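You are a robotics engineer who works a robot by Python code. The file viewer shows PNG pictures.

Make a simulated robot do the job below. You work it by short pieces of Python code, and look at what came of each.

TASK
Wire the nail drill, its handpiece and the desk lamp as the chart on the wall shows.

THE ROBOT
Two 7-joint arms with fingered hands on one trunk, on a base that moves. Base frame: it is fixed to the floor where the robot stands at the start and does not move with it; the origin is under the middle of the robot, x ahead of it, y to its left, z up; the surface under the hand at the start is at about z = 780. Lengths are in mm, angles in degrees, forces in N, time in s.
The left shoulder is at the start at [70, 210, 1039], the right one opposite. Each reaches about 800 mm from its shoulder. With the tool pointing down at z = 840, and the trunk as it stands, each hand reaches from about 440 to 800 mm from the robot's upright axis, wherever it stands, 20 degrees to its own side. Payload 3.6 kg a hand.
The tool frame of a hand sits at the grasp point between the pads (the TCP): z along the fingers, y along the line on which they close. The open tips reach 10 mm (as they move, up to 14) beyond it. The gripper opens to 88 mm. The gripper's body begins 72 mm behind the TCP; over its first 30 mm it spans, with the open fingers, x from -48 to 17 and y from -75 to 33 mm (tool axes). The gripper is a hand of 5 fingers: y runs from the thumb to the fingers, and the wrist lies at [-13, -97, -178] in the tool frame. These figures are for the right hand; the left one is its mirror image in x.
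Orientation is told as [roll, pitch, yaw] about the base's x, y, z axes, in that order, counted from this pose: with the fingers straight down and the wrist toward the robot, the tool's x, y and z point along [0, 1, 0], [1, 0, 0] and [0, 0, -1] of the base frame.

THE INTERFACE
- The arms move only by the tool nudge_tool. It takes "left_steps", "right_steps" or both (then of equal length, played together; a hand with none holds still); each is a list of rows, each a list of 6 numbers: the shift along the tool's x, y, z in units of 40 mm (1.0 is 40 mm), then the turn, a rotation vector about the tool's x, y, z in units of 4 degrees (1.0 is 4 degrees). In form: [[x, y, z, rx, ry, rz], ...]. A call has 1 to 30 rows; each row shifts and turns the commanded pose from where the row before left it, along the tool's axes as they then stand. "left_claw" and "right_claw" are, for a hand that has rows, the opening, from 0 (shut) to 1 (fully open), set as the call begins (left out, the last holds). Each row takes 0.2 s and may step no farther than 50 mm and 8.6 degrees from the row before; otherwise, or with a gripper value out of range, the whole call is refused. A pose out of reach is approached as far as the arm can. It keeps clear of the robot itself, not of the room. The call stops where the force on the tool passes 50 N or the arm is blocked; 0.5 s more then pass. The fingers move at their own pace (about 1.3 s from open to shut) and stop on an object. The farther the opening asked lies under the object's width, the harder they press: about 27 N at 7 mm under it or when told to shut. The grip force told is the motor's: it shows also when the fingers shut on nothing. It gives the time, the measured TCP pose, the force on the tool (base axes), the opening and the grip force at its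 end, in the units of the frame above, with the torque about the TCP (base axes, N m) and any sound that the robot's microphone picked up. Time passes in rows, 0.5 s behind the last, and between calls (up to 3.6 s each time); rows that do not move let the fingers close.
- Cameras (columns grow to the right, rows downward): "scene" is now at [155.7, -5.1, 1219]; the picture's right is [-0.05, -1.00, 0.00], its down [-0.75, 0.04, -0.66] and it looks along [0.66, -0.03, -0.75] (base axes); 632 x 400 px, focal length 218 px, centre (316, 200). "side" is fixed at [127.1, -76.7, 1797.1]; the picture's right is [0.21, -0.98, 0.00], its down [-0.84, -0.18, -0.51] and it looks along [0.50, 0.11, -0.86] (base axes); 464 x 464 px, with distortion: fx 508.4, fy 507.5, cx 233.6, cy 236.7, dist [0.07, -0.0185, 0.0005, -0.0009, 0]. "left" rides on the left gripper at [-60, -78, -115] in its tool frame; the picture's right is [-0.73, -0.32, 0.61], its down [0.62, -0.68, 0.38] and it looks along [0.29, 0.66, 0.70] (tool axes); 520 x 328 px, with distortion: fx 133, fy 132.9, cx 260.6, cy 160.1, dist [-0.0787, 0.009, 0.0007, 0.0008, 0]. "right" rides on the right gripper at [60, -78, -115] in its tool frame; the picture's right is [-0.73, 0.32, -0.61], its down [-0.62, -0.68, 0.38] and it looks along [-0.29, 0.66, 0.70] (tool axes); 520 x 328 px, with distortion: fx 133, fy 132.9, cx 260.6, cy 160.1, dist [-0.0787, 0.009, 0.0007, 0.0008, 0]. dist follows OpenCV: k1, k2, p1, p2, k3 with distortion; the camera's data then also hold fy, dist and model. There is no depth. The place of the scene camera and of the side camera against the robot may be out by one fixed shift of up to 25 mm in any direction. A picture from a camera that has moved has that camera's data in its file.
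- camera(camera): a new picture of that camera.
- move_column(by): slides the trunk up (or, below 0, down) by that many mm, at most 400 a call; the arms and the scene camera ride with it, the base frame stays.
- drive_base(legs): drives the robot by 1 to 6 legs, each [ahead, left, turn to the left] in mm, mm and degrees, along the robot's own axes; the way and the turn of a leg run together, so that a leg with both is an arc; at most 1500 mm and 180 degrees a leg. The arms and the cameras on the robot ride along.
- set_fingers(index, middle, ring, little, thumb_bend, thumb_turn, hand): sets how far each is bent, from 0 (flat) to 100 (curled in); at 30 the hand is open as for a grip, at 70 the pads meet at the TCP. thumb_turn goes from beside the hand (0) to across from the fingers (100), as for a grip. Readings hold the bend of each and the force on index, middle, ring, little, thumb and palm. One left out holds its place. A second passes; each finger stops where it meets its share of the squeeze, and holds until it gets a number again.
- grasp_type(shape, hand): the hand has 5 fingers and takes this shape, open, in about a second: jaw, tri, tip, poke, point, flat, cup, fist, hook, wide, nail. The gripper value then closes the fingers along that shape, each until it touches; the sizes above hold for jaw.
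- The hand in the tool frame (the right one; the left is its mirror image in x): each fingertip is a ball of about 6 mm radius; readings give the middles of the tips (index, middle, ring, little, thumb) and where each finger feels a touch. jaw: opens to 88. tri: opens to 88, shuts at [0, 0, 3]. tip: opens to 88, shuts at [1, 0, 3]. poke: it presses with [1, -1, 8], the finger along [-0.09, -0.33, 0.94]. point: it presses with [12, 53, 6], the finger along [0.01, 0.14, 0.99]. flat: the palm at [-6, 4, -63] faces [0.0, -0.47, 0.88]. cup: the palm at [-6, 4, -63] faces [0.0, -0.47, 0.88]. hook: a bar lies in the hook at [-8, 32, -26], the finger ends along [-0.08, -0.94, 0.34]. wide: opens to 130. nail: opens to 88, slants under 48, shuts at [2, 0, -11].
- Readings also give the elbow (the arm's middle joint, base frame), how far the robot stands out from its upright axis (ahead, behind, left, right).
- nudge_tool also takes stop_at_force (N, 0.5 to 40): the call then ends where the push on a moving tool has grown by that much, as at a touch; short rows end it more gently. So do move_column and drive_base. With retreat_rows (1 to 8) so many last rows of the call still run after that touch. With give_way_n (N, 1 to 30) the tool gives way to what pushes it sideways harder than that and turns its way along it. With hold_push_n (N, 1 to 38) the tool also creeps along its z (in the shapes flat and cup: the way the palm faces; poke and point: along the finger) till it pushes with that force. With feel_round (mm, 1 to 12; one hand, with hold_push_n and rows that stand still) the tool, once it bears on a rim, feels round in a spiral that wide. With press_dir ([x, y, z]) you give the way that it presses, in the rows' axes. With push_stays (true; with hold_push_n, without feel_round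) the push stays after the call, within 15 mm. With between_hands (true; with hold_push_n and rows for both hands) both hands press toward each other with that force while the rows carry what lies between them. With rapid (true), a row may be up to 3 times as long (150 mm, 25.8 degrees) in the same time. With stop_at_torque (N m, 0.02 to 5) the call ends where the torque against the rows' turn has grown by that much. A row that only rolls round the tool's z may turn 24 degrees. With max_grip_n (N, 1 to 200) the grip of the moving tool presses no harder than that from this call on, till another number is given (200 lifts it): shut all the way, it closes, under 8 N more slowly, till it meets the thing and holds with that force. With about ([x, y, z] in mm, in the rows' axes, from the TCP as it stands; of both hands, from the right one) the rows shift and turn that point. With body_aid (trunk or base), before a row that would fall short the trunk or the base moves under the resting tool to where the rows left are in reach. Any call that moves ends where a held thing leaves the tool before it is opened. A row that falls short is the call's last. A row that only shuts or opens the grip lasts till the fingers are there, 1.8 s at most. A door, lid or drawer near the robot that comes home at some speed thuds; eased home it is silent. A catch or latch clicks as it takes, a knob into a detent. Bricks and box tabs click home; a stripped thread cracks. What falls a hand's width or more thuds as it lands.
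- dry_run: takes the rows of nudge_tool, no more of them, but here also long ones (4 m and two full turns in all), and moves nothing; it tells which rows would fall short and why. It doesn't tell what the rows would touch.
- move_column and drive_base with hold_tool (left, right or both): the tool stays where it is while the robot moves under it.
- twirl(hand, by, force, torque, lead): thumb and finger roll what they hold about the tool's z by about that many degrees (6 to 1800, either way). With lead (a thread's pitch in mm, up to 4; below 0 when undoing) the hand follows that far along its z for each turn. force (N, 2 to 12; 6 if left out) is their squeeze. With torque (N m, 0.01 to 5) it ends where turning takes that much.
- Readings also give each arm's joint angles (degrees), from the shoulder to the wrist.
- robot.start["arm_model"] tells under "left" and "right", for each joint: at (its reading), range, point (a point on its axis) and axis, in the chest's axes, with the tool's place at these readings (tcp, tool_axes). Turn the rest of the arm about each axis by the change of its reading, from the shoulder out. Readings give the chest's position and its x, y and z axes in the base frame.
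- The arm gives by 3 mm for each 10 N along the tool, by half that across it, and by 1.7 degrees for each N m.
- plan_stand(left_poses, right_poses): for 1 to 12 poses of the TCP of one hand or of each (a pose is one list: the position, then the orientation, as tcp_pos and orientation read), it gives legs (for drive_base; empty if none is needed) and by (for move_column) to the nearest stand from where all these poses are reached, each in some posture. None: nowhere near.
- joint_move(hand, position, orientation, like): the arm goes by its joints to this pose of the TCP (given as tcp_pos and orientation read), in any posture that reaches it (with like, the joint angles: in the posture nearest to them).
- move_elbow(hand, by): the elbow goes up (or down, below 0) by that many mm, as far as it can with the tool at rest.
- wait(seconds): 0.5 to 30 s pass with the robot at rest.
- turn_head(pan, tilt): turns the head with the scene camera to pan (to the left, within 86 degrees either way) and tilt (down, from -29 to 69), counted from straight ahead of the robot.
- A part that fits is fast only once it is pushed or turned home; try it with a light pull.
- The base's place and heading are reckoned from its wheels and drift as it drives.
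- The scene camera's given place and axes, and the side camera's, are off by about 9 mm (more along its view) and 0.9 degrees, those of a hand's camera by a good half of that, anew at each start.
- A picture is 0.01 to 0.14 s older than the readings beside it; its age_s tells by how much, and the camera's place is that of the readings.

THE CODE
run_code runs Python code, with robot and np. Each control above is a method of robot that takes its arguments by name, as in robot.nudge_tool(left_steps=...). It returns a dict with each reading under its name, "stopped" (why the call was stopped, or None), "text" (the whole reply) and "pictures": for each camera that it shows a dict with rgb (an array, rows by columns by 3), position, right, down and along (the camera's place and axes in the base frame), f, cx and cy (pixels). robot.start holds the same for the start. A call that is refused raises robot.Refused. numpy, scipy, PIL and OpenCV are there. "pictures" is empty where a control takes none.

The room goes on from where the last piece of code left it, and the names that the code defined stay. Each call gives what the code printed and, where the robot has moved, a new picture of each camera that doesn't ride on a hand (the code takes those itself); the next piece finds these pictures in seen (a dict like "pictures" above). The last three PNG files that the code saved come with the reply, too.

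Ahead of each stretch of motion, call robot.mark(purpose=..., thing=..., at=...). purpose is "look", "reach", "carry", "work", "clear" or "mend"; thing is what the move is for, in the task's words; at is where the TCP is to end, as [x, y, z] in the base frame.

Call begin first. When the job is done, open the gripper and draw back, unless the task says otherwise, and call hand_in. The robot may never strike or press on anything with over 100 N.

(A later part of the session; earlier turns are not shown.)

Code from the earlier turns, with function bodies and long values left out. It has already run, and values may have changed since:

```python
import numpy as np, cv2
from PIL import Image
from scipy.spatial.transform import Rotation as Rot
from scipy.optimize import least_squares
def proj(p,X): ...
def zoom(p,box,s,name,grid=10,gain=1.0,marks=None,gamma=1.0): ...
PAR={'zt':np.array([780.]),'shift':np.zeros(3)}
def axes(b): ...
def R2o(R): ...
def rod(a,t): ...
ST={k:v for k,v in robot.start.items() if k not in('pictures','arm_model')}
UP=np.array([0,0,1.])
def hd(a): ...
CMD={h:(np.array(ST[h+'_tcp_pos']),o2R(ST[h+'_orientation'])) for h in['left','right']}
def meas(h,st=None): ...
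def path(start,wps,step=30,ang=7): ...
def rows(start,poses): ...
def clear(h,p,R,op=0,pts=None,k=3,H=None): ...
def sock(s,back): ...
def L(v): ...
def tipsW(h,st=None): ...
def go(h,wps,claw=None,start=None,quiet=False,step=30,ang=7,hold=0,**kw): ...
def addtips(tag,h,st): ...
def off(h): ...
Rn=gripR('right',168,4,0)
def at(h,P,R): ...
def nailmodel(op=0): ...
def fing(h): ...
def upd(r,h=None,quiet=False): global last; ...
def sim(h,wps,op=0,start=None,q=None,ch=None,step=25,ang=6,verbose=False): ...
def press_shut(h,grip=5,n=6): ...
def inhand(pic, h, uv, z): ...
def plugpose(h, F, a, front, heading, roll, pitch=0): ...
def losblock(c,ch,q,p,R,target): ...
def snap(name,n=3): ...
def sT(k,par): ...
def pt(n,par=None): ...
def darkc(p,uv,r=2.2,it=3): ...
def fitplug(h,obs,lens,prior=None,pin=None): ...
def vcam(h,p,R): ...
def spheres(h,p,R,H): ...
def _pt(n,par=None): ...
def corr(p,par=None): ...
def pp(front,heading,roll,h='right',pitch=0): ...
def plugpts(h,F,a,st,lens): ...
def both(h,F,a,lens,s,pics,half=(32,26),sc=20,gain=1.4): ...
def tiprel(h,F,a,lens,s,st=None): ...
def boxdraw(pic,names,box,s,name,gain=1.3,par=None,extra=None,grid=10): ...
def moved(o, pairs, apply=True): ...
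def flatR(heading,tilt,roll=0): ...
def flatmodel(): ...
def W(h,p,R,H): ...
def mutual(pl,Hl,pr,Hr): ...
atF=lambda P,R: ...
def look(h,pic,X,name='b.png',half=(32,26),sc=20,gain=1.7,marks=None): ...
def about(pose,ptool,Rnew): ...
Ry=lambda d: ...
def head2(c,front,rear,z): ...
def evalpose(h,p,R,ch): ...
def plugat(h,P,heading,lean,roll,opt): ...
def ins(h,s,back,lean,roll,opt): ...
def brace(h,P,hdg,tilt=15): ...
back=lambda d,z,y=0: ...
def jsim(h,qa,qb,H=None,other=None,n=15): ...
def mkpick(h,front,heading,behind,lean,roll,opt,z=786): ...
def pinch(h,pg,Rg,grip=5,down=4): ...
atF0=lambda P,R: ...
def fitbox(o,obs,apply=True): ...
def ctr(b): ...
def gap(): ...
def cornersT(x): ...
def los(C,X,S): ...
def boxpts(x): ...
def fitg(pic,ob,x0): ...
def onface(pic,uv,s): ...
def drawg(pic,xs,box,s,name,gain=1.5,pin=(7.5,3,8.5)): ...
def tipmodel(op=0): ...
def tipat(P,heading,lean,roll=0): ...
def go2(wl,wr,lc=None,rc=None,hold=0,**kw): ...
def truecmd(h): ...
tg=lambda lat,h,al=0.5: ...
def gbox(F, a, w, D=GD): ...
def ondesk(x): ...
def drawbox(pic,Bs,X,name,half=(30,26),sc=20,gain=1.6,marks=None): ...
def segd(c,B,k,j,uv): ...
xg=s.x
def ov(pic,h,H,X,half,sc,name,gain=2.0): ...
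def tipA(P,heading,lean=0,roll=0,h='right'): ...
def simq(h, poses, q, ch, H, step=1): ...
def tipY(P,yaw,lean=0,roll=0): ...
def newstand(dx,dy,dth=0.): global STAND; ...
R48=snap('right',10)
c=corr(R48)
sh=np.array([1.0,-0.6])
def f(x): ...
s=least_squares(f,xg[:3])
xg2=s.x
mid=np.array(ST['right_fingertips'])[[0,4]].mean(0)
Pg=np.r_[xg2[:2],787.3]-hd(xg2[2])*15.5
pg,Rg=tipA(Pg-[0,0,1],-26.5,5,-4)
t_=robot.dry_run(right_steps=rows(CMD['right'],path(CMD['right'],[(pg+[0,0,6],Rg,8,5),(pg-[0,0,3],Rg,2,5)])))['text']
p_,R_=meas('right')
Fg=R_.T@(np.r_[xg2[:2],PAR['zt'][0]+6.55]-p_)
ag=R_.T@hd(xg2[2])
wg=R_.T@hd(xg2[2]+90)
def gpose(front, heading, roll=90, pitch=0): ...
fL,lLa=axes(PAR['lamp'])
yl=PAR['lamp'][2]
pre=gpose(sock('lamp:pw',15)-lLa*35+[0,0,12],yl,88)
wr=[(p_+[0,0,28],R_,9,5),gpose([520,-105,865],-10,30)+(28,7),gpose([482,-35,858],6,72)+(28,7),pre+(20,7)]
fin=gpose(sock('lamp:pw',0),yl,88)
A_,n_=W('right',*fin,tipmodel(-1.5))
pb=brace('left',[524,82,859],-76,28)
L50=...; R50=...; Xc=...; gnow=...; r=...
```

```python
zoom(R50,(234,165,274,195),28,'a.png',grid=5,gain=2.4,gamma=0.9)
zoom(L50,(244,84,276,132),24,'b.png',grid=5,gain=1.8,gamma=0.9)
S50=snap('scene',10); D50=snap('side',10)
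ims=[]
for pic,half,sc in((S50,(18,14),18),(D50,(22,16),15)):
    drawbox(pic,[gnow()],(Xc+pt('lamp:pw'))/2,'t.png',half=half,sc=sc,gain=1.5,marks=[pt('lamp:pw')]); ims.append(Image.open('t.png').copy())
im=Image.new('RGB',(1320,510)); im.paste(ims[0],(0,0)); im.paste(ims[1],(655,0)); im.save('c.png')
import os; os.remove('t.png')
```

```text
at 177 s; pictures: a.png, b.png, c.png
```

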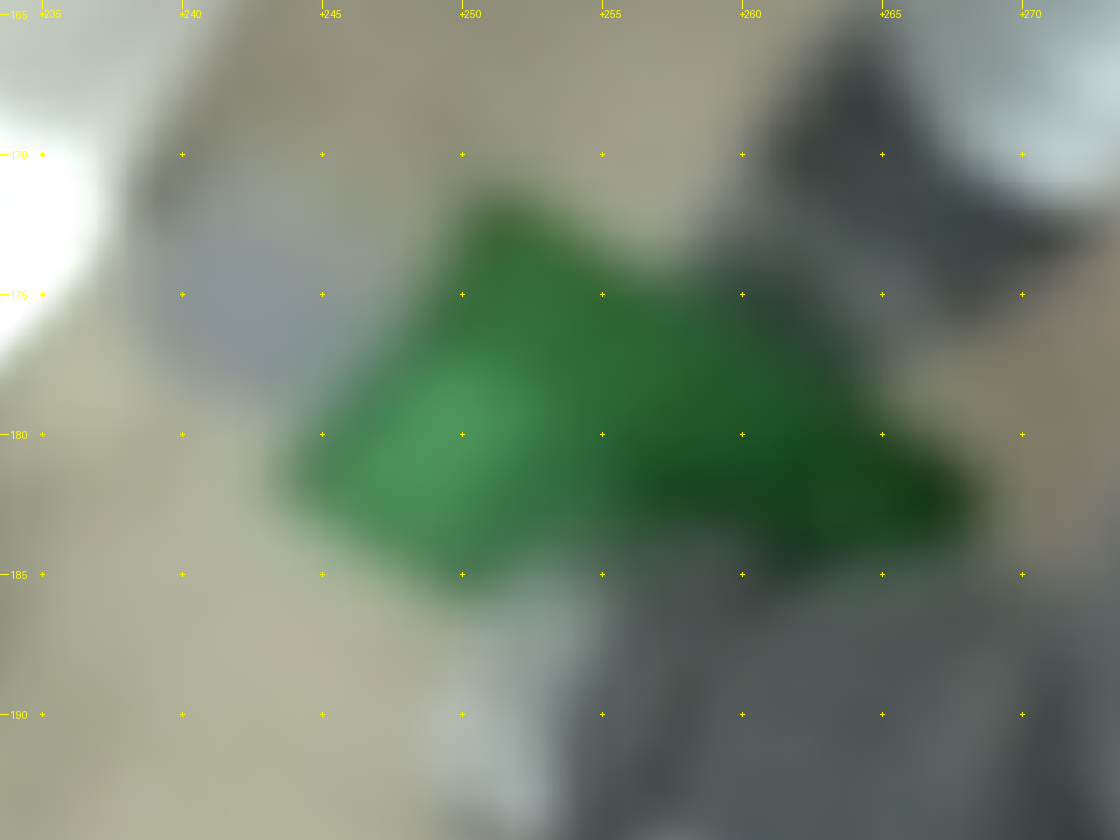

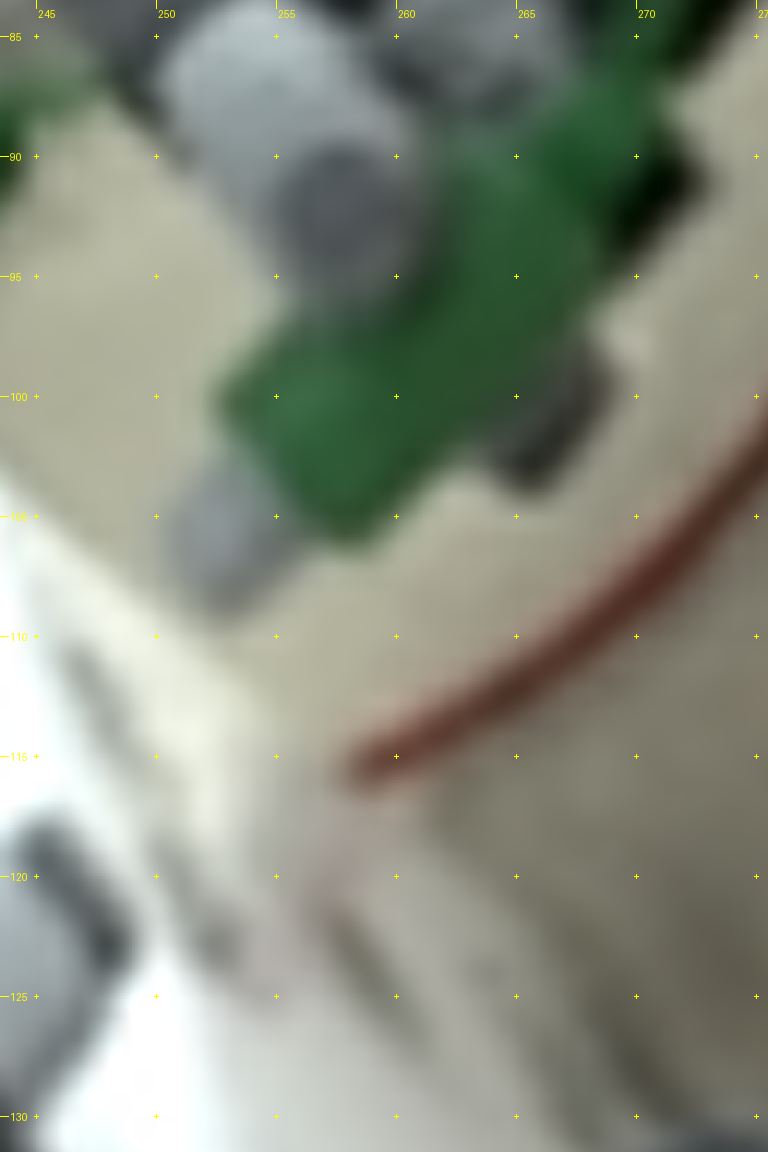

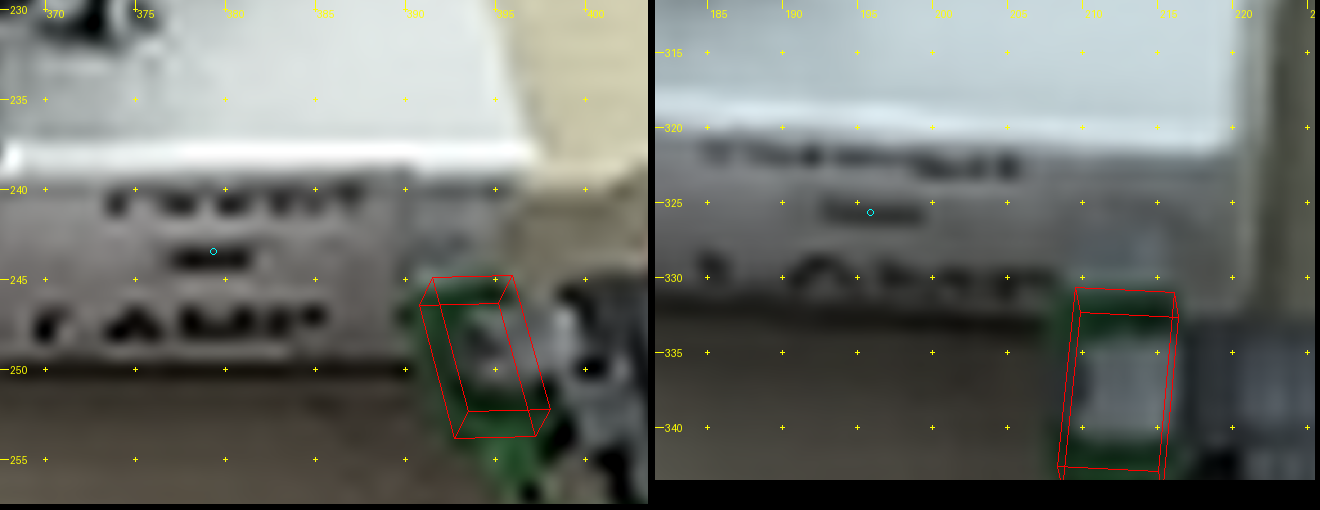

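```python
GP=10.0
def fitgreen(obs,F0,a0,w0,h='right',verbose=True):
    # obs: list of (pic, {corner or 'tip'/'rel': uv}, [(corner,corner,uv)], shift sigma)
    def mk(x): Rr=Rot.from_rotvec(np.radians(x[3:6])).as_matrix(); return F0+x[:3],Rr@a0,Rr@w0
    def f(x):
        F,a,w=mk(x); r=[x[:3]/2.0,x[3:6]/8,[(x[6]-GP)/1.0]]
        for k,(pic,pts_,edges,sg) in enumerate(obs):
            p,R=meas(h,pic['st']); c=corr(pic); sh=x[7+2*k:9+2*k]; r.append(sh/sg)
            B=gbox(p+R@F,R@a,R@w); B['tip']=p+R@(F+a*x[6]); B['rel']=p+R@(F-a*34.5)
            for n,uv in pts_.items(): r.append((proj(c,[B[n]])[0]+sh-uv[:2])/(uv[2] if len(uv)>2 else 0.4))
            for n,m,uv in edges: r.append([segd(c,B,n,m,np.array(uv)-sh)/0.3])
        return np.concatenate(r)
    s=least_squares(f,np.r_[np.zeros(6),GP,np.zeros(2*len(obs))]); F,a,w=mk(s.x); sd=np.sqrt(np.diag(np.linalg.pinv(s.jac.T@s.jac)))
    print('dF',s.x[:3].round(1),'rot',s.x[3:6].round(1),'+-',sd[:6].round(1),'pin',s.x[6].round(1),'shifts',s.x[7:].round(1),'maxres',np.abs(s.fun).max().round(1)); return F,a,w,s.x[6]
ob=[(R50,{'tFR':(250.7,170.9),'tBR':(269,182,.6),'bFL':(243,181.7),'tip':(240.2,173.1,.6)},[('tFR','tBR',(255.5,173.7)),('bFL','bBL',(249,186))],0.6),
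    (L50,{'tFL':(252,100.2),'bFR':(258,106.9),'tip':(251.3,107.7),'rel':(270.5,87.3,.7)},[('tFL','tBL',(255.3,96.7)),('bFR','bBR',(262,102.7)),('bFR','bBR',(268,95.7))],0.6),
    (D50,{},[('bFL','bBL',(208.4,332)),('bFL','bBL',(207.6,342))],0.6)]
Fg0,ag0,wg0=Fg.copy(),ag.copy(),wg.copy()
Fg,ag,wg,GP=fitgreen(ob,Fg0,ag0,wg0)
def gstate(s):
    p,R=meas('right'); f,l=axes(PAR[s.split(':')[0]]); M=np.array([f,l,UP]); a=M@R@ag; w=M@R@wg
    print('tip rel socket (in,left,up)',(M@(p+R@(Fg+ag*GP)-pt(s))).round(1),'yaw,pitch',np.degrees([np.arctan2(a[1],a[0]),np.arcsin(a[2])]).round(1),'roll',np.degrees(np.arctan2(w[2],w[1])).round(1),'F',(M@ST['right_contact_force']).round(1))
gstate('lamp:pw'); print(Fg.round(1),off('right'))
for pic,u in((L50,(258.7,124)),(S50,(379.2,243.9)),(D50,(196,325.8))): print(pic['name'],proj(corr(pic),[pt('lamp:pw')])[0]-u)
drawbox(R50,[gnow()],Xc,'a.png',gain=2.0,half=(24,18),sc=22,marks=[meas('right')[0]+meas('right')[1]@(Fg+ag*GP)]); drawbox(L50,[gnow()],Xc,'b.png',half=(20,20),sc=22,gain=1.5,marks=[meas('right')[0]+meas('right')[1]@(Fg+ag*GP)])
```

```text
dF [-0.9  0.5  1.7] rot [ 1.3 -2.6 -1.4] +- [0.6 0.7 0.8 2.6 1.2 1. ] pin 9.2 shifts [ 0.4  0.3  0.   0.6 -0.3 -0. ] maxres 1.7
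tip rel socket (in,left,up) [ -6.4 -34.   11.9] yaw,pitch [2.8 1.1] roll 89.2 F [ 0.2  0.3 -0.3]
[15.1  0.7  6.1] [-0.38126061  1.14752895 -0.44771915]
left [-0.50675245 -0.13450399]
scene [ 0.16607758 -0.45035542]
side [-0.1057905  -0.15561159]
at 177 s; pictures: a.png, b.png
```

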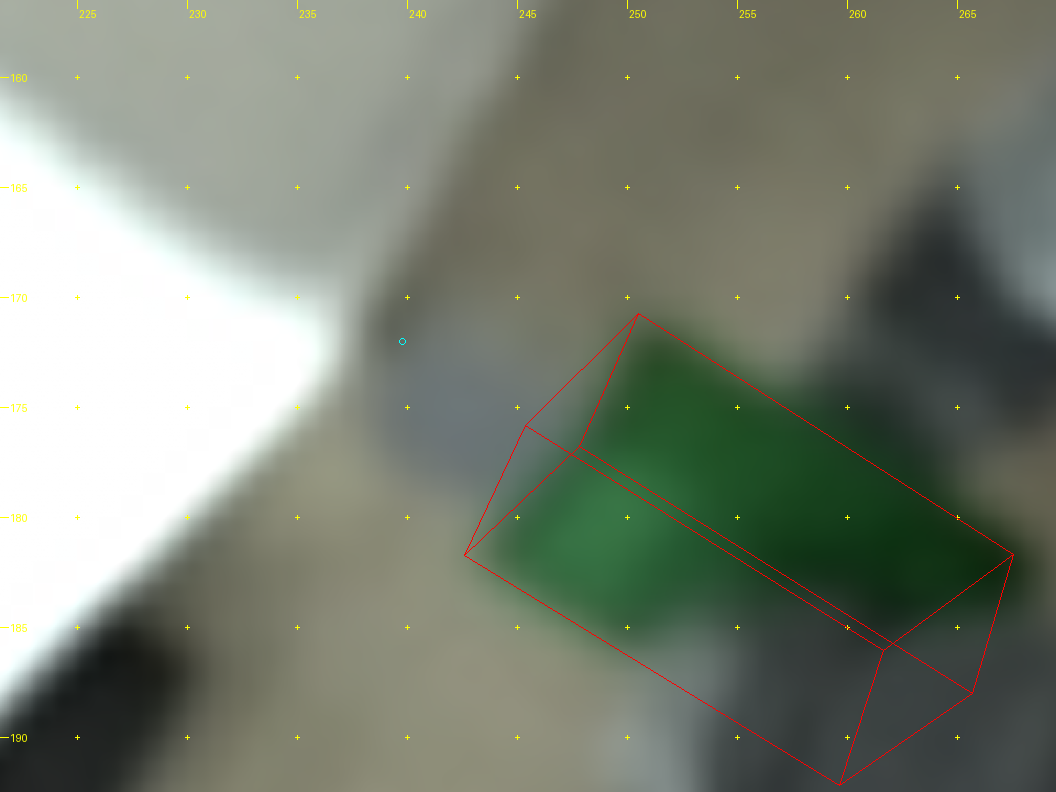

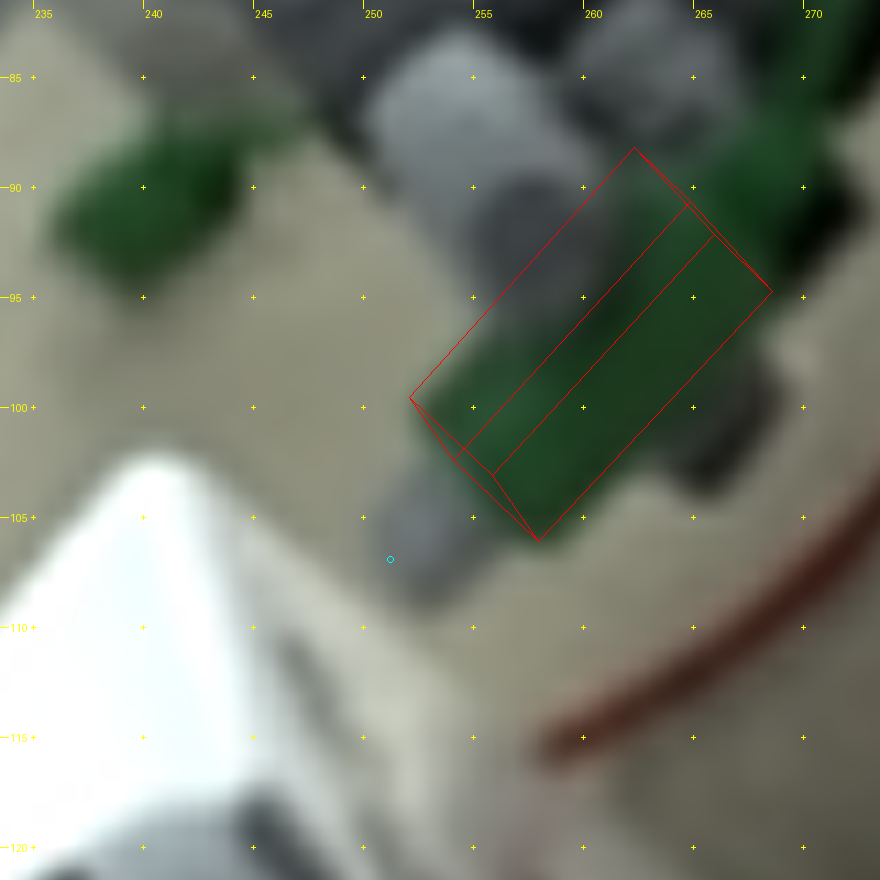

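```python
def gtarget(s,back,dl=0,dz=0,yaw=0,pitch=0,roll=89):
    f,l=axes(PAR[s.split(':')[0]]); y=PAR[s.split(':')[0]][2]+yaw; A=hd(y)*np.cos(np.radians(pitch))+UP*np.sin(np.radians(pitch))
    return gpose(sock(s,back)+l*dl+UP*dz-A*GP,y,roll,pitch)
o_=off('right'); a_=gtarget('lamp:pw',3.2); b_=gtarget('lamp:pw',5.5,-10,2)
print(clear('right',*a_,0,None,2,tipmodel(-3)),clear('right',*gtarget('lamp:pw',-GP),0,None,2,tipmodel(-3)))
robot.mark(purpose='carry',thing='green plug to LAMP POWER',at=L(a_[0]))
r=go('right',[(b_[0]+o_*.5,b_[1],9,3),(a_[0]+o_*.5,a_[1],4,3)],claw=0.0,max_grip_n=14,hold=1,stop_at_force=5); fing('right'); gstate('lamp:pw')
def shots(s,n=8,gl=1.6):
    global Rn,Ln,Sn,Dn
    Rn,Ln,Sn,Dn=snap('right',n),snap('left',n),snap('scene',n),snap('side',n); p,R=meas('right'); tp=p+R@(Fg+ag*GP); Xc=p+R@Fg
    drawbox(Rn,[gnow()],Xc,'a.png',gain=2.0,half=(24,18),sc=22,marks=[tp,pt(s)]); drawbox(Ln,[gnow()],Xc,'b.png',half=(20,20),sc=26,gain=gl,marks=[tp,pt(s)]); ims=[]
    for pic,half,sc in((Sn,(12,11),26),(Dn,(16,14),20)):
        drawbox(pic,[gnow()],Xc,'t.png',half=half,sc=sc,gain=1.6,marks=[tp,pt(s)]); ims.append(Image.open('t.png').copy())
    im=Image.new('RGB',(1275,575)); im.paste(ims[0],(0,0)); im.paste(ims[1],(632,0)); im.save('c.png'); os.remove('t.png')
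shots('lamp:pw')
```

```text
[(10, 'drill', 'palm'), (17, 'lamp', 'index')] [(5, 'lamp', 'index'), (23, 'drill', 'palm')]
t 180.2 stopped: None
  right [455.8, 57.7, 822.3] [-2.5, 83.9, -92.3] F [0.7, -0.3, -0.3] T [0.02, -0.02, -0.04] open 5.3 grip 14.0 q [55.0, 61.0, -99.0, 82.0, 144.0, -38.0, 75.0]
  > right joints allow a turn about the tool's z of: [50.0, -130.0]
  tips [[3.4, 8.7, 3.9], [0.7, -7.2, 1.5]] ff [12.5, 0.1, 0.0, 0.0, 12.4, 0.0] touch [[1.7, 6.2, 3.0], None, None, None, [0.5, -3.3, 2.4]]
tip rel socket (in,left,up) [-2.4 -0.2 -0.1] yaw,pitch [ 0. -0.] roll 89.0 F [ 0.6 -0.4 -0.3]
at 183 s; pictures: scene, side, a.png, b.png, c.png
```

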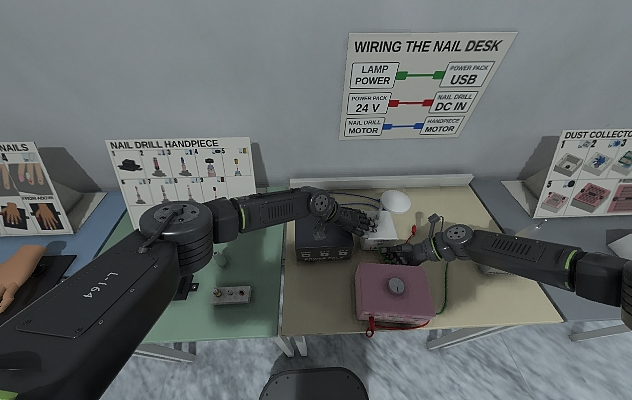

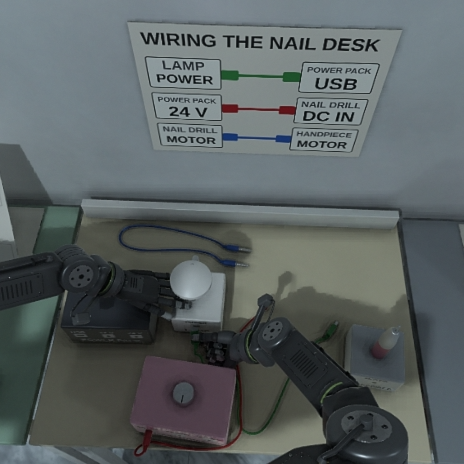

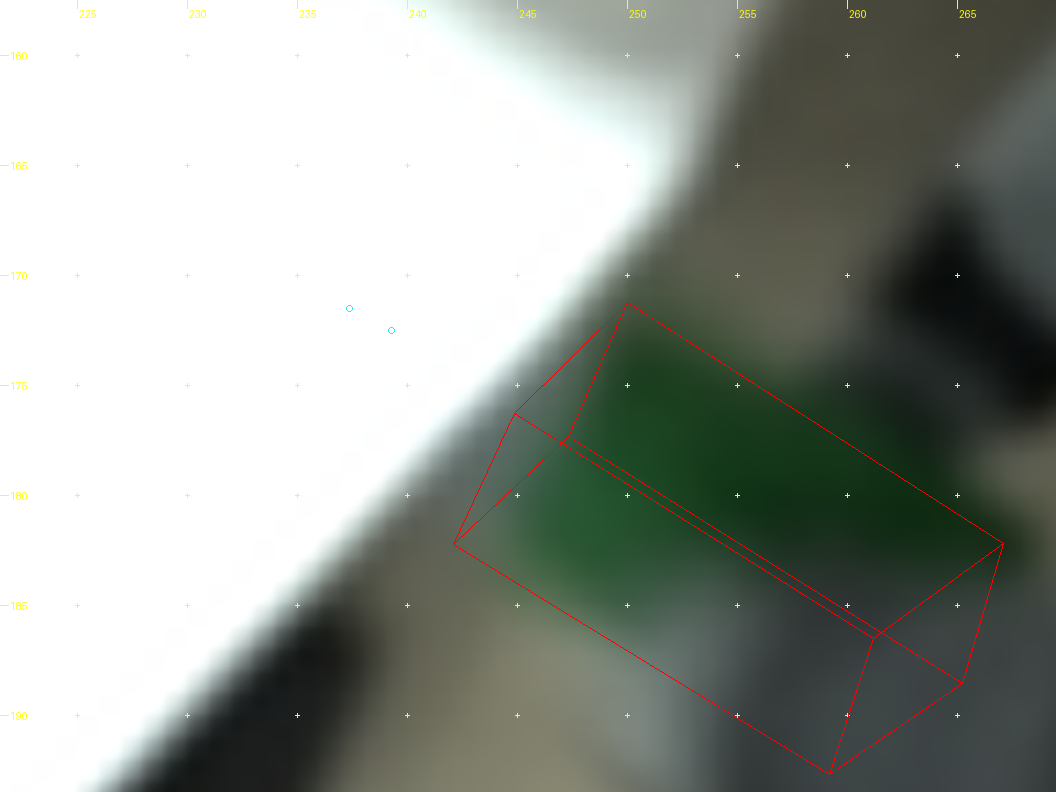

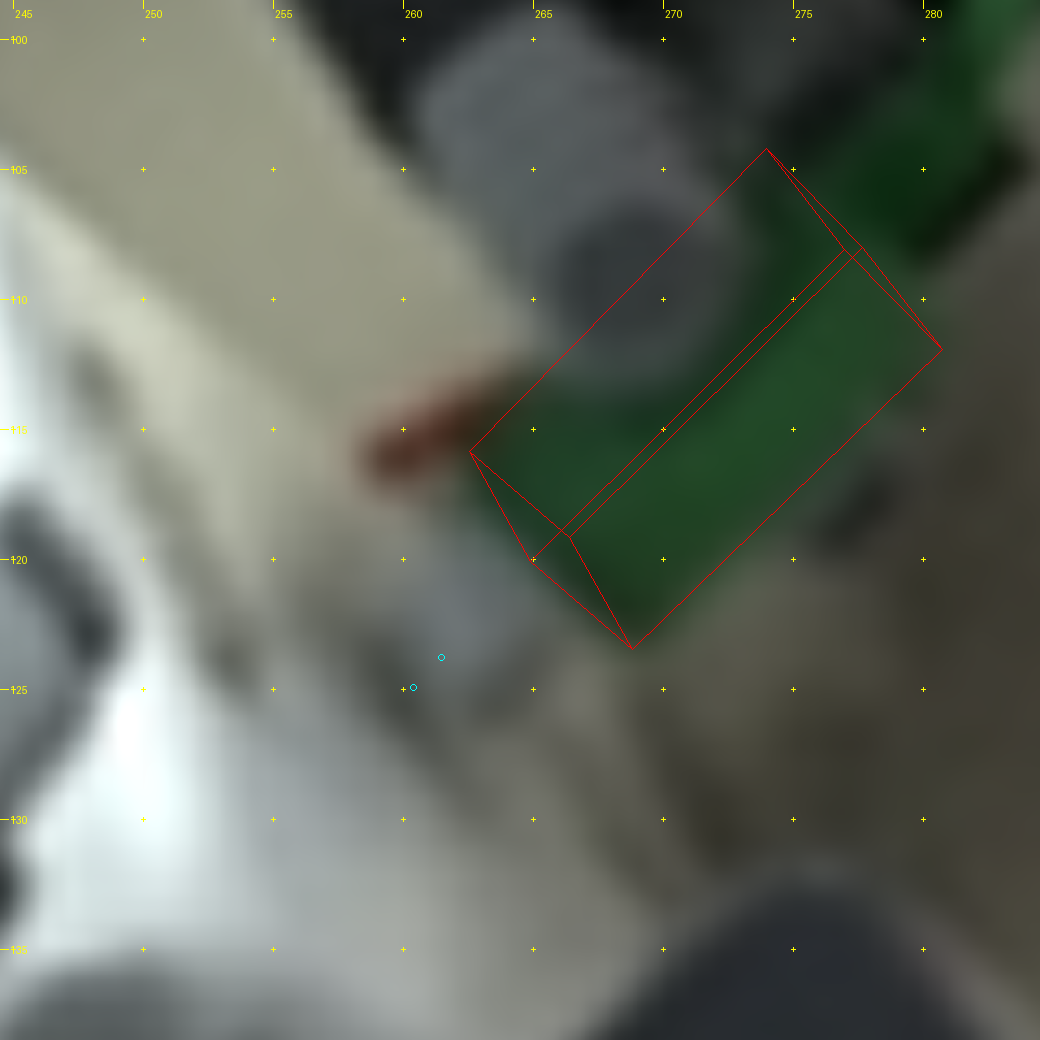

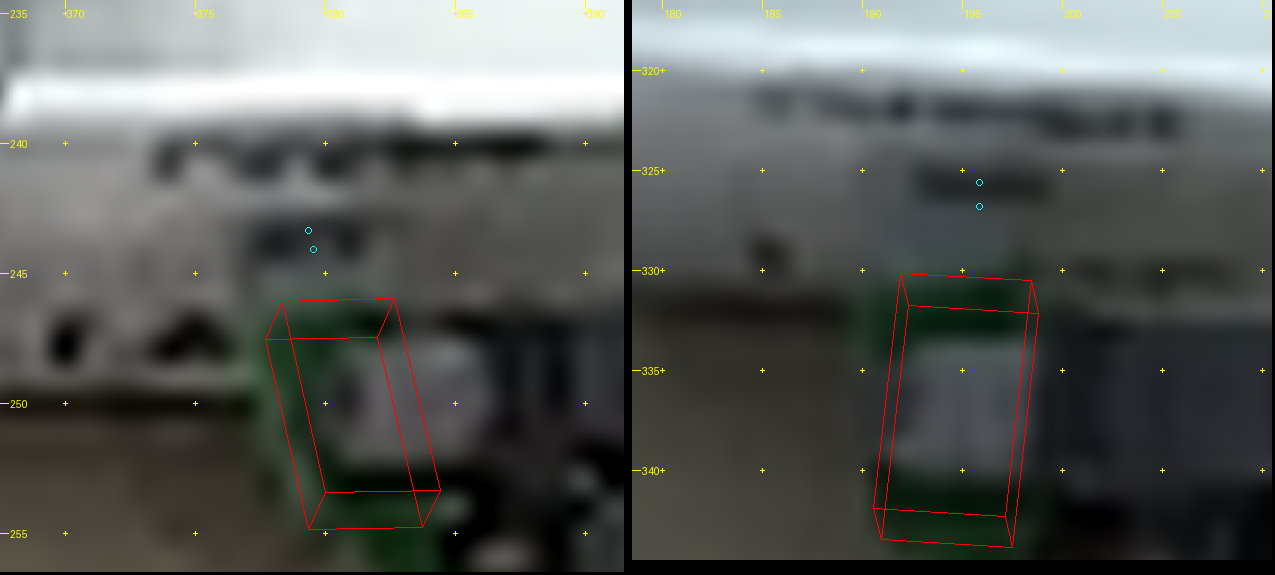

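```python
o_=off('right'); print(o_)
dl,dz=-1.7,-0.5
a_=gtarget('lamp:pw',2,dl,dz,-1.5); b_=gtarget('lamp:pw',-5,dl,dz,-1.5)
robot.mark(purpose='work',thing='green plug into LAMP POWER',at=L(gtarget('lamp:pw',-GP,dl,dz)[0]))
r=go('right',[(a_[0]+o_,a_[1],1.2,2),(b_[0]+o_,b_[1],1.0,2)],stop_at_force=5); fing('right'); gstate('lamp:pw'); print(ST['left_contact_force'])
shots('lamp:pw')
```

```text
[-0.98280766  0.66563683 -0.1631136 ]
t 185.8 stopped: stopped in row 8 (right hand): the force on the tool changed by as much as was asked; the commanded pose now lies on the row's line, as far along as the tool got
  right [459.7, 57.5, 820.6] [-7.8, 83.7, -98.9] F [-3.7, -1.0, -1.2] T [0.02, -0.04, 0.02] open 5.8 grip 14.1 q [55.0, 60.0, -99.0, 81.0, 145.0, -38.0, 76.0]
  > right joints allow a turn about the tool's z of: [50.0, -130.0]
  > stopped in row 8 (right hand): the force on the tool changed by as much as was asked; the commanded pose now lies on the row's line, as far along as the tool got
  tips [[0.6, 9.7, 2.6], [-0.7, -7.7, 1.8]] ff [12.7, 0.0, 0.0, 0.0, 12.3, 0.1] touch [[0.0, 5.4, 3.2], None, None, None, [-1.2, -4.6, 2.9]]
tip rel socket (in,left,up) [ 1.5 -1.5 -2. ] yaw,pitch [-1.3 -0.6] roll 88.9 F [-3.8 -0.5 -1.2]
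[-0.6, 1.1, 17.8]
at 186 s; pictures: scene, side, a.png, b.png, c.png
```

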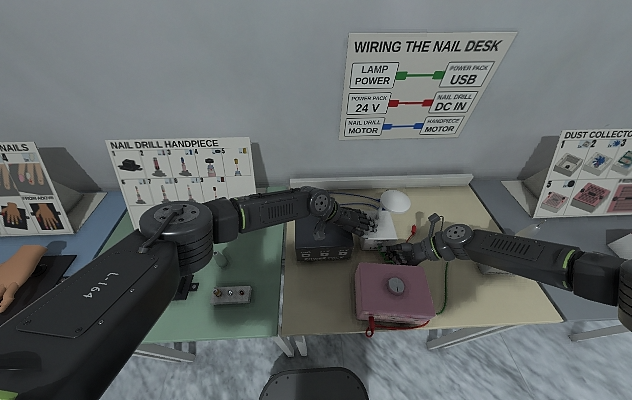

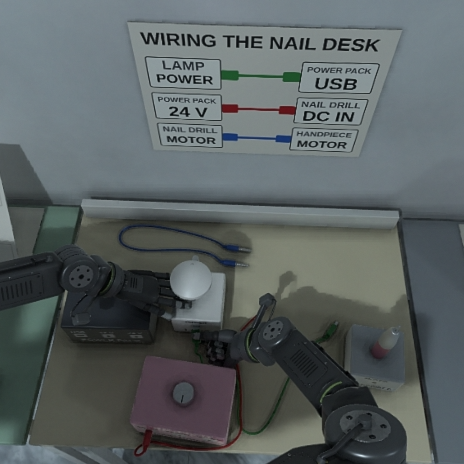

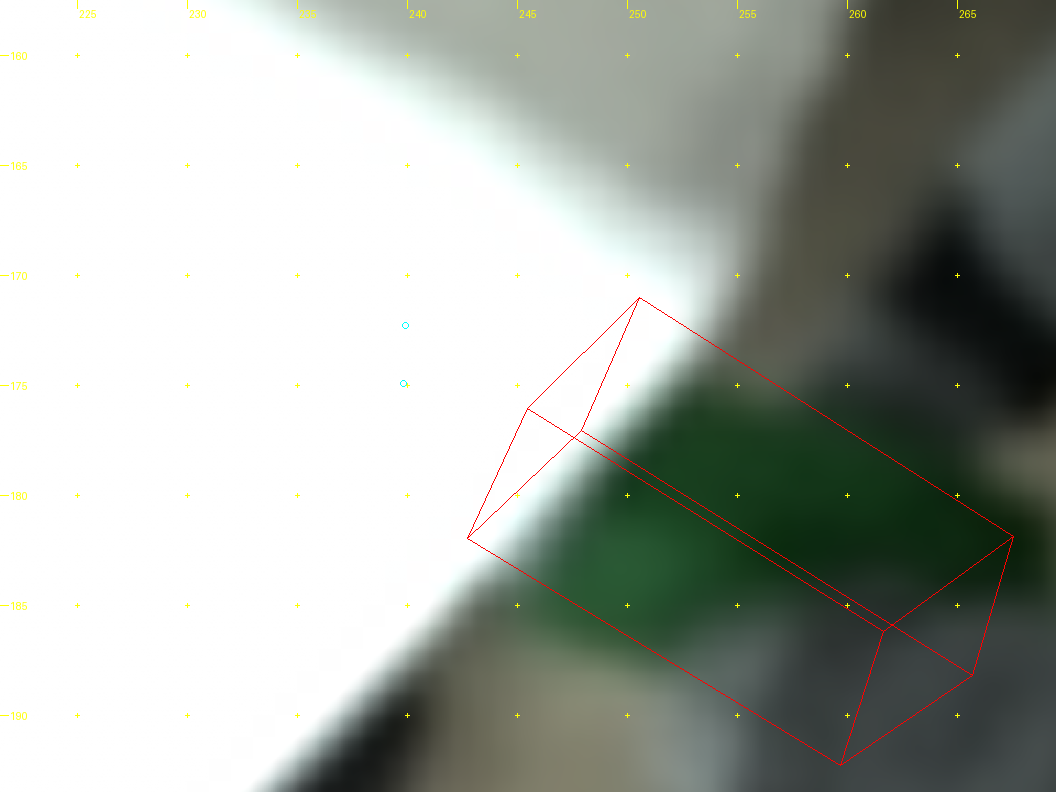

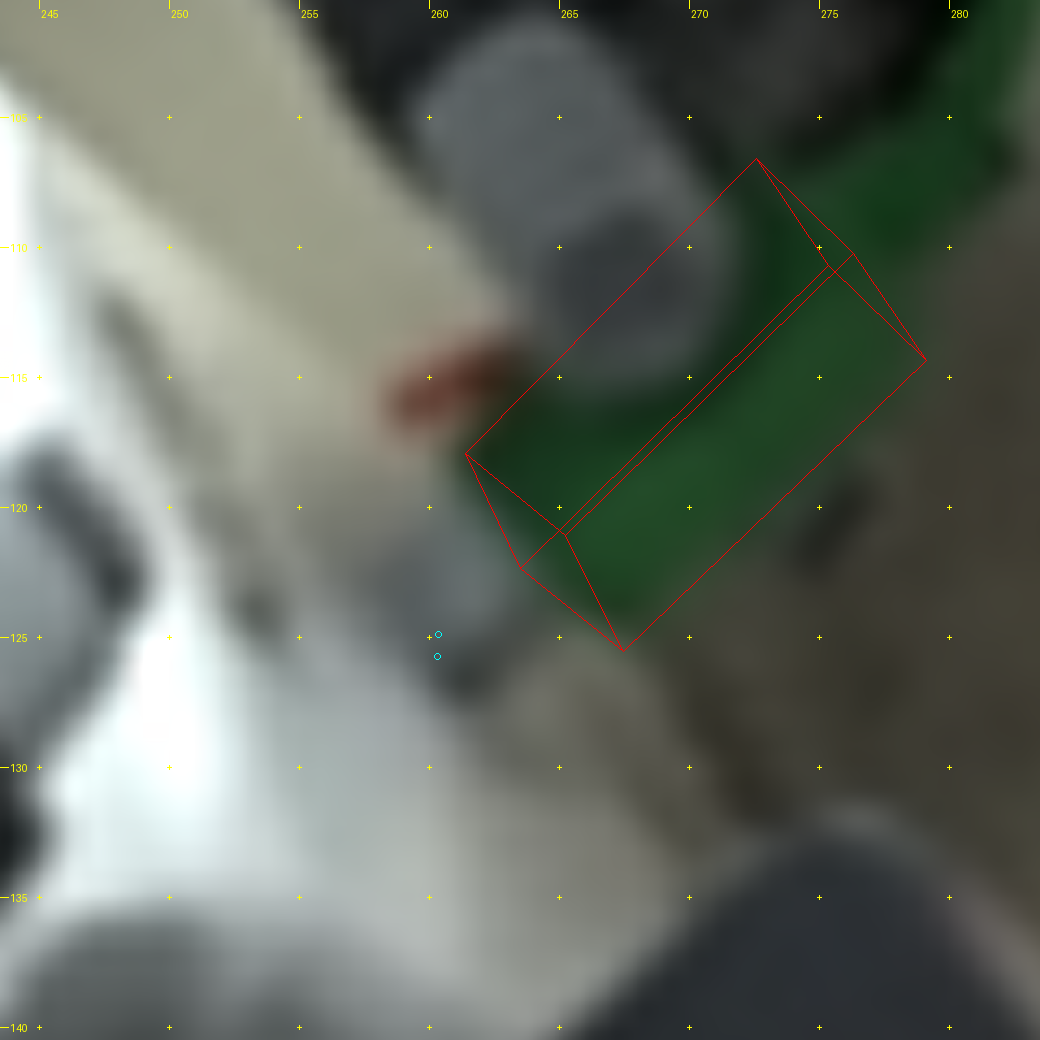

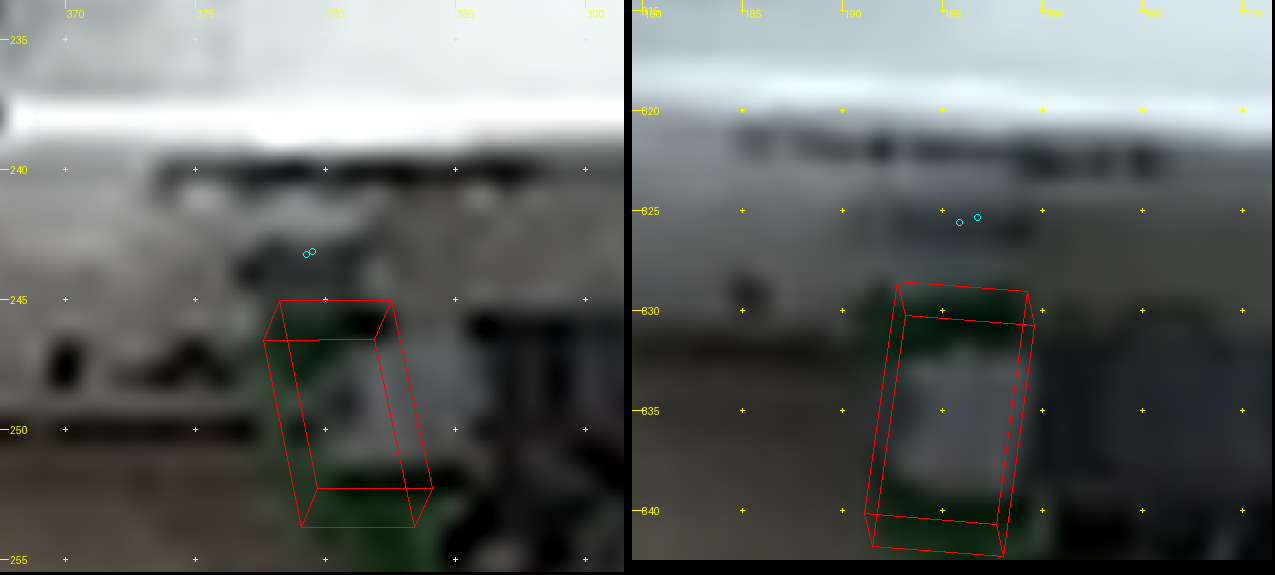

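```python
def montage(items,name):
    ims=[zoom(pic,box,s,None,grid=5,gain=g,gamma=ga) for pic,box,s,g,ga in items]; im=Image.new('RGB',(sum(i.size[0]+6 for i in ims),max(i.size[1] for i in ims))); x=0
    for i in ims: im.paste(i,(x,0)); x+=i.size[0]+6
    im.save(name)
R51,L51,S51,D51=snap('right',16),snap('left',16),snap('scene',16),snap('side',16)
montage([(R51,(238,168,274,194),20,3.0,.9),(L51,(252,102,286,134),22,2.2,.9)],'a.png')
montage([(S51,(372,238,390,260),32,2.2,.9),(D51,(186,320,206,352),26,2.4,.9)],'b.png')
```

```text
at 186 s; pictures: a.png, b.png
```

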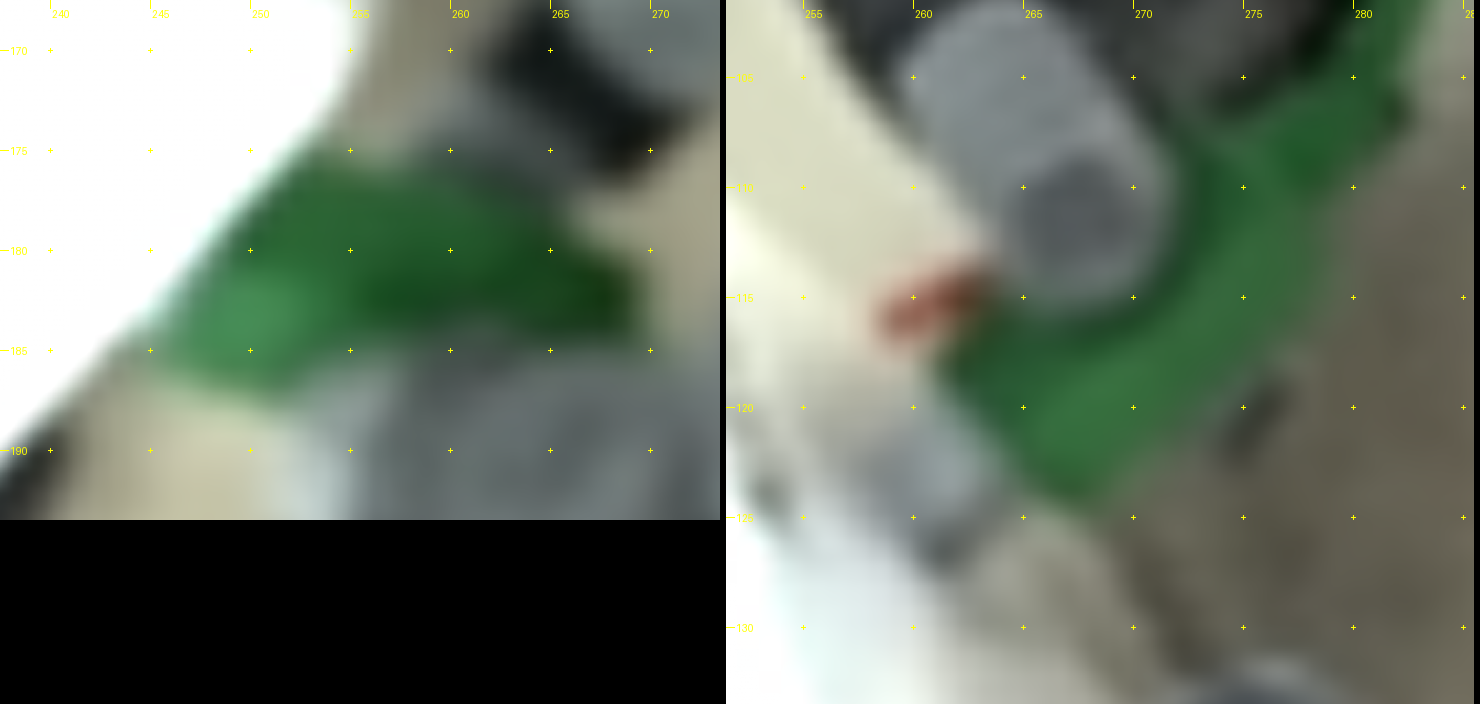

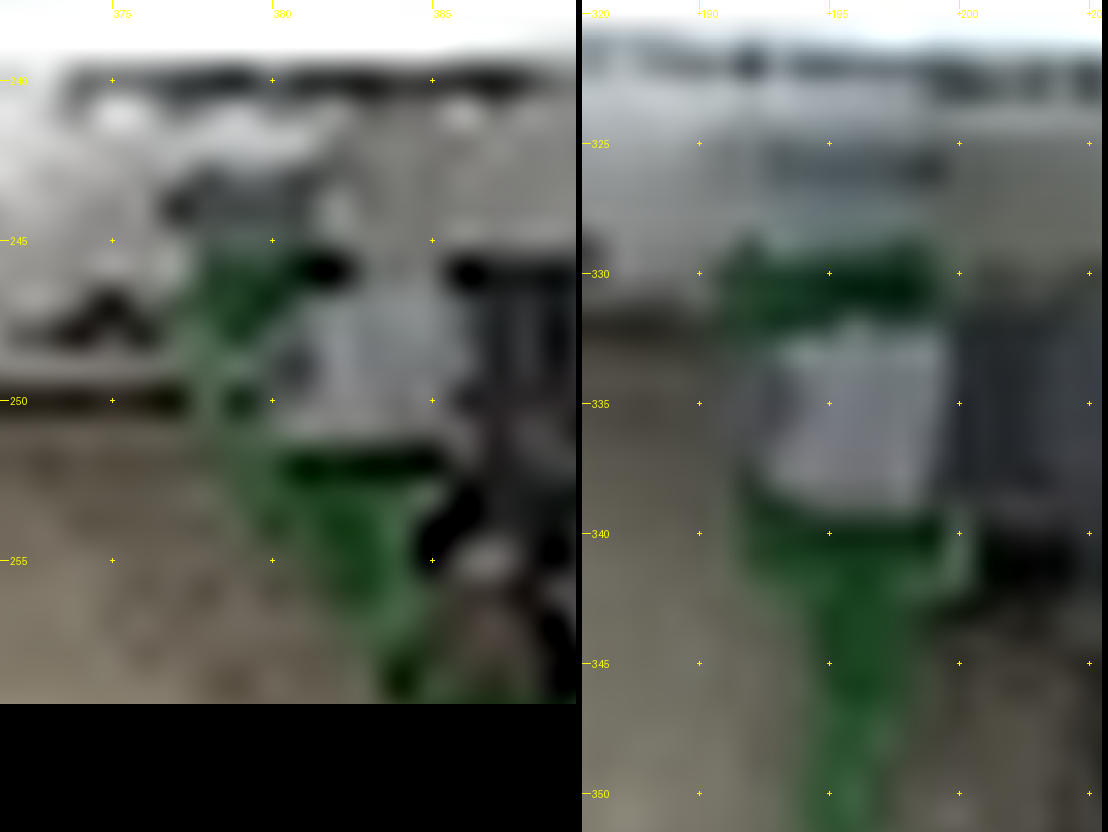

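```python
ob=[(R51,{'tBR':(269.7,180.8,.6),'bFL':(244.3,185.7,.7)},[('tFR','tBR',(253.5,175.1)),('tFR','tBR',(257,176.1)),('bFL','bBL',(251,188.2))],0.5),
    (L51,{'tFL':(260.6,118),'bFR':(267.7,125.3),'tip':(259,124.3,.7),'rel':(281.3,106,.7)},[('bFR','bBR',(272,121)),('bFR','bBR',(278,115.3))],0.5),
    (D51,{'rel':(196,347,.5)},[('bFL','bBL',(191.5,331)),('bFL','bBL',(192,340)),('tFR','tBR',(198.8,330.5))],0.5)]
sv=(Fg.copy(),ag.copy(),wg.copy(),GP)
Fg,ag,wg,GP=fitgreen(ob,*sv[:3]); gstate('lamp:pw'); print(Fg.round(1),ag.round(2),wg.round(2),off('right'))
p_,R_=meas('right'); tp=p_+R_@(Fg+ag*GP)
drawbox(R51,[gnow()],p_+R_@Fg,'a.png',gain=2.6,half=(24,18),sc=22,marks=[tp]); drawbox(L51,[gnow()],p_+R_@Fg,'b.png',half=(20,20),sc=22,gain=2,marks=[tp,pt('lamp:pw')])
```

```text
dF [-1.7 -2.4  1. ] rot [-0.3 -8.1 -8.9] +- [0.5 0.6 0.6 2.7 1.1 1.4] pin 9.0 shifts [ 0.5  0.4 -0.3  0.6 -0.1 -0.1] maxres 1.5
tip rel socket (in,left,up) [-0.3  1.4  1.4] yaw,pitch [7.8 7.1] roll 88.0 F [-3.8 -0.5 -1.2]
[13.4 -1.7  7.1] [ 0.95 -0.17  0.28] [-0.15 -0.98 -0.09] [0. 0. 0.]
at 186 s; pictures: a.png, b.png
```

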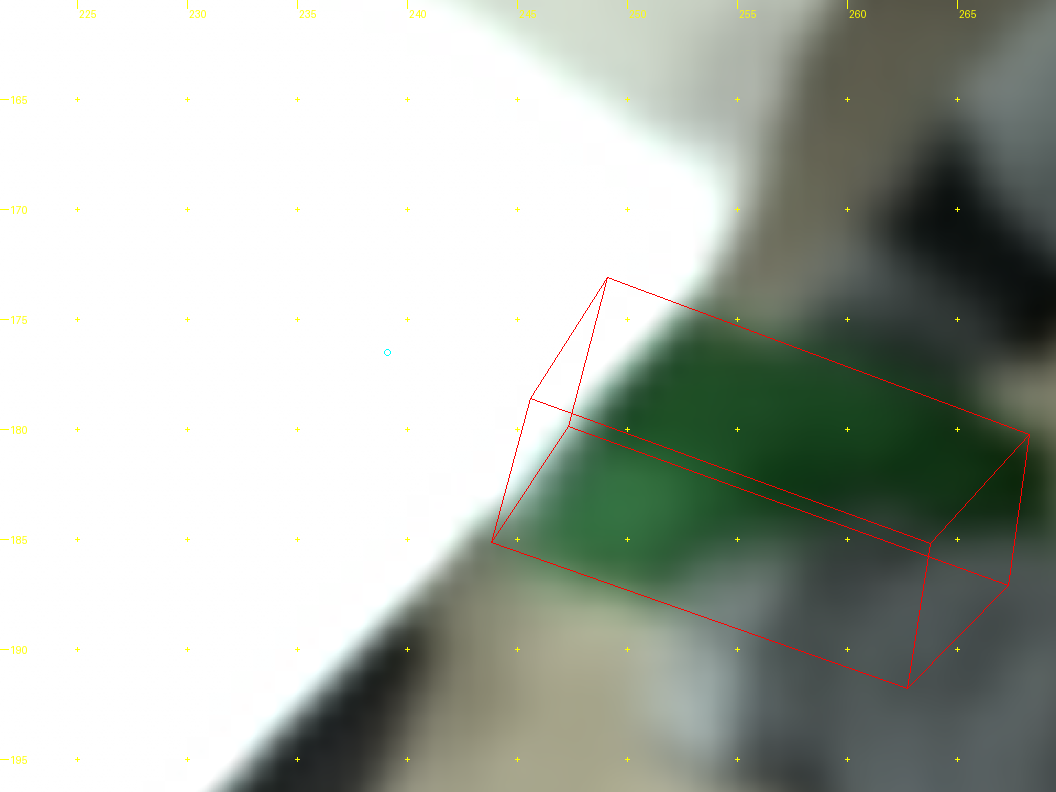

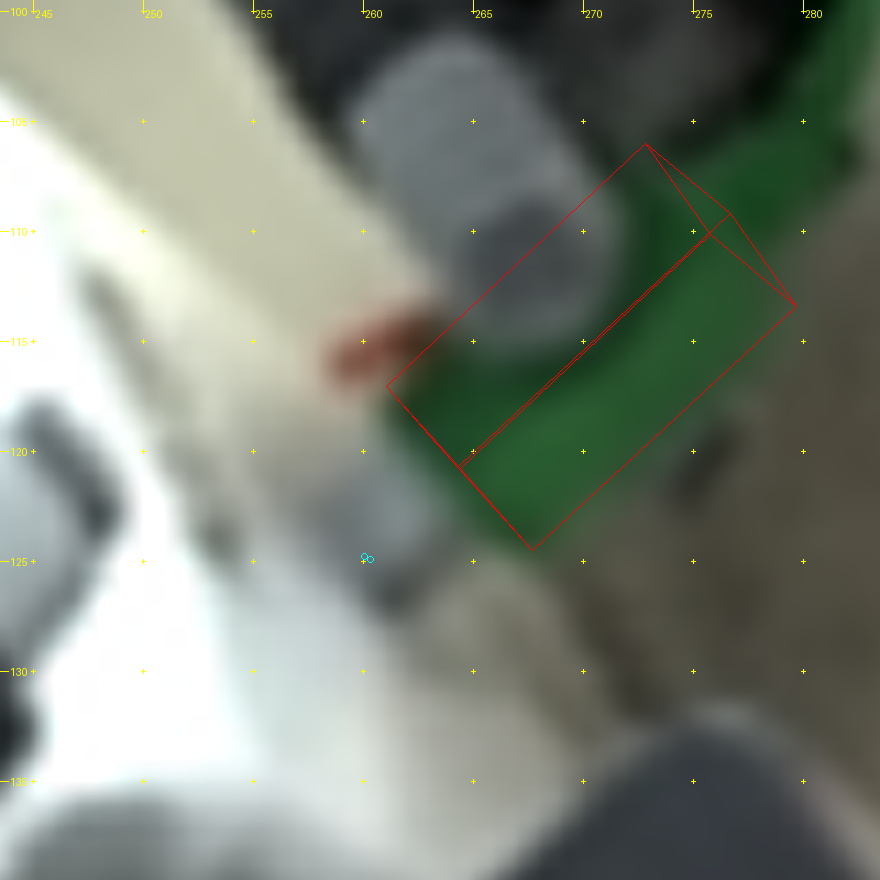

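```python
p_,R_=CMD['right']; fL,lLa=axes(PAR['lamp'])
robot.mark(purpose='mend',thing='green plug at LAMP POWER (tongue met the rim)',at=L(p_-fL*3+lLa*3+UP*1.5))
r=go('right',[(p_+lLa*3.5+UP*1.5-fL*.3,R_,1.3,2),(p_+lLa*3.5+UP*1.5-fL*3.5,R_,1.6,2)],claw=0.0,max_grip_n=20,hold=1); fing('right'); gstate('lamp:pw'); print(off('right'))
R52,L52,S52,D52=snap('right',12),snap('left',12),snap('scene',12),snap('side',12)
montage([(R52,(238,166,274,194),20,3.0,.9),(L52,(252,100,286,132),22,2.2,.9)],'a.png')
montage([(S52,(372,238,390,260),32,2.2,.9),(D52,(186,320,206,352),26,2.4,.9)],'b.png')
```

```text
t 187.6 stopped: None
  right [457.0, 59.7, 824.2] [-7.0, 83.9, -98.3] F [0.7, 0.4, -1.0] T [0.02, 0.0, 0.03] open 5.8 grip 20.4 q [55.0, 61.0, -99.0, 83.0, 144.0, -37.0, 77.0]
  > right joints allow a turn about the tool's z of: [50.0, -130.0]
  tips [[0.7, 7.8, 4.0], [0.2, -8.0, 2.2]] ff [18.8, 0.0, 0.0, 0.0, 18.7, 0.1] touch [[0.8, 6.0, 3.8], None, None, None, [-0.1, -4.1, 2.2]]
tip rel socket (in,left,up) [-2.6  3.9  5.1] yaw,pitch [7.6 7.3] roll 88.1 F [ 0.7  0.3 -1. ]
[-1.2639285   0.76433311 -2.1       ]
at 188 s; pictures: scene, side, a.png, b.png
```

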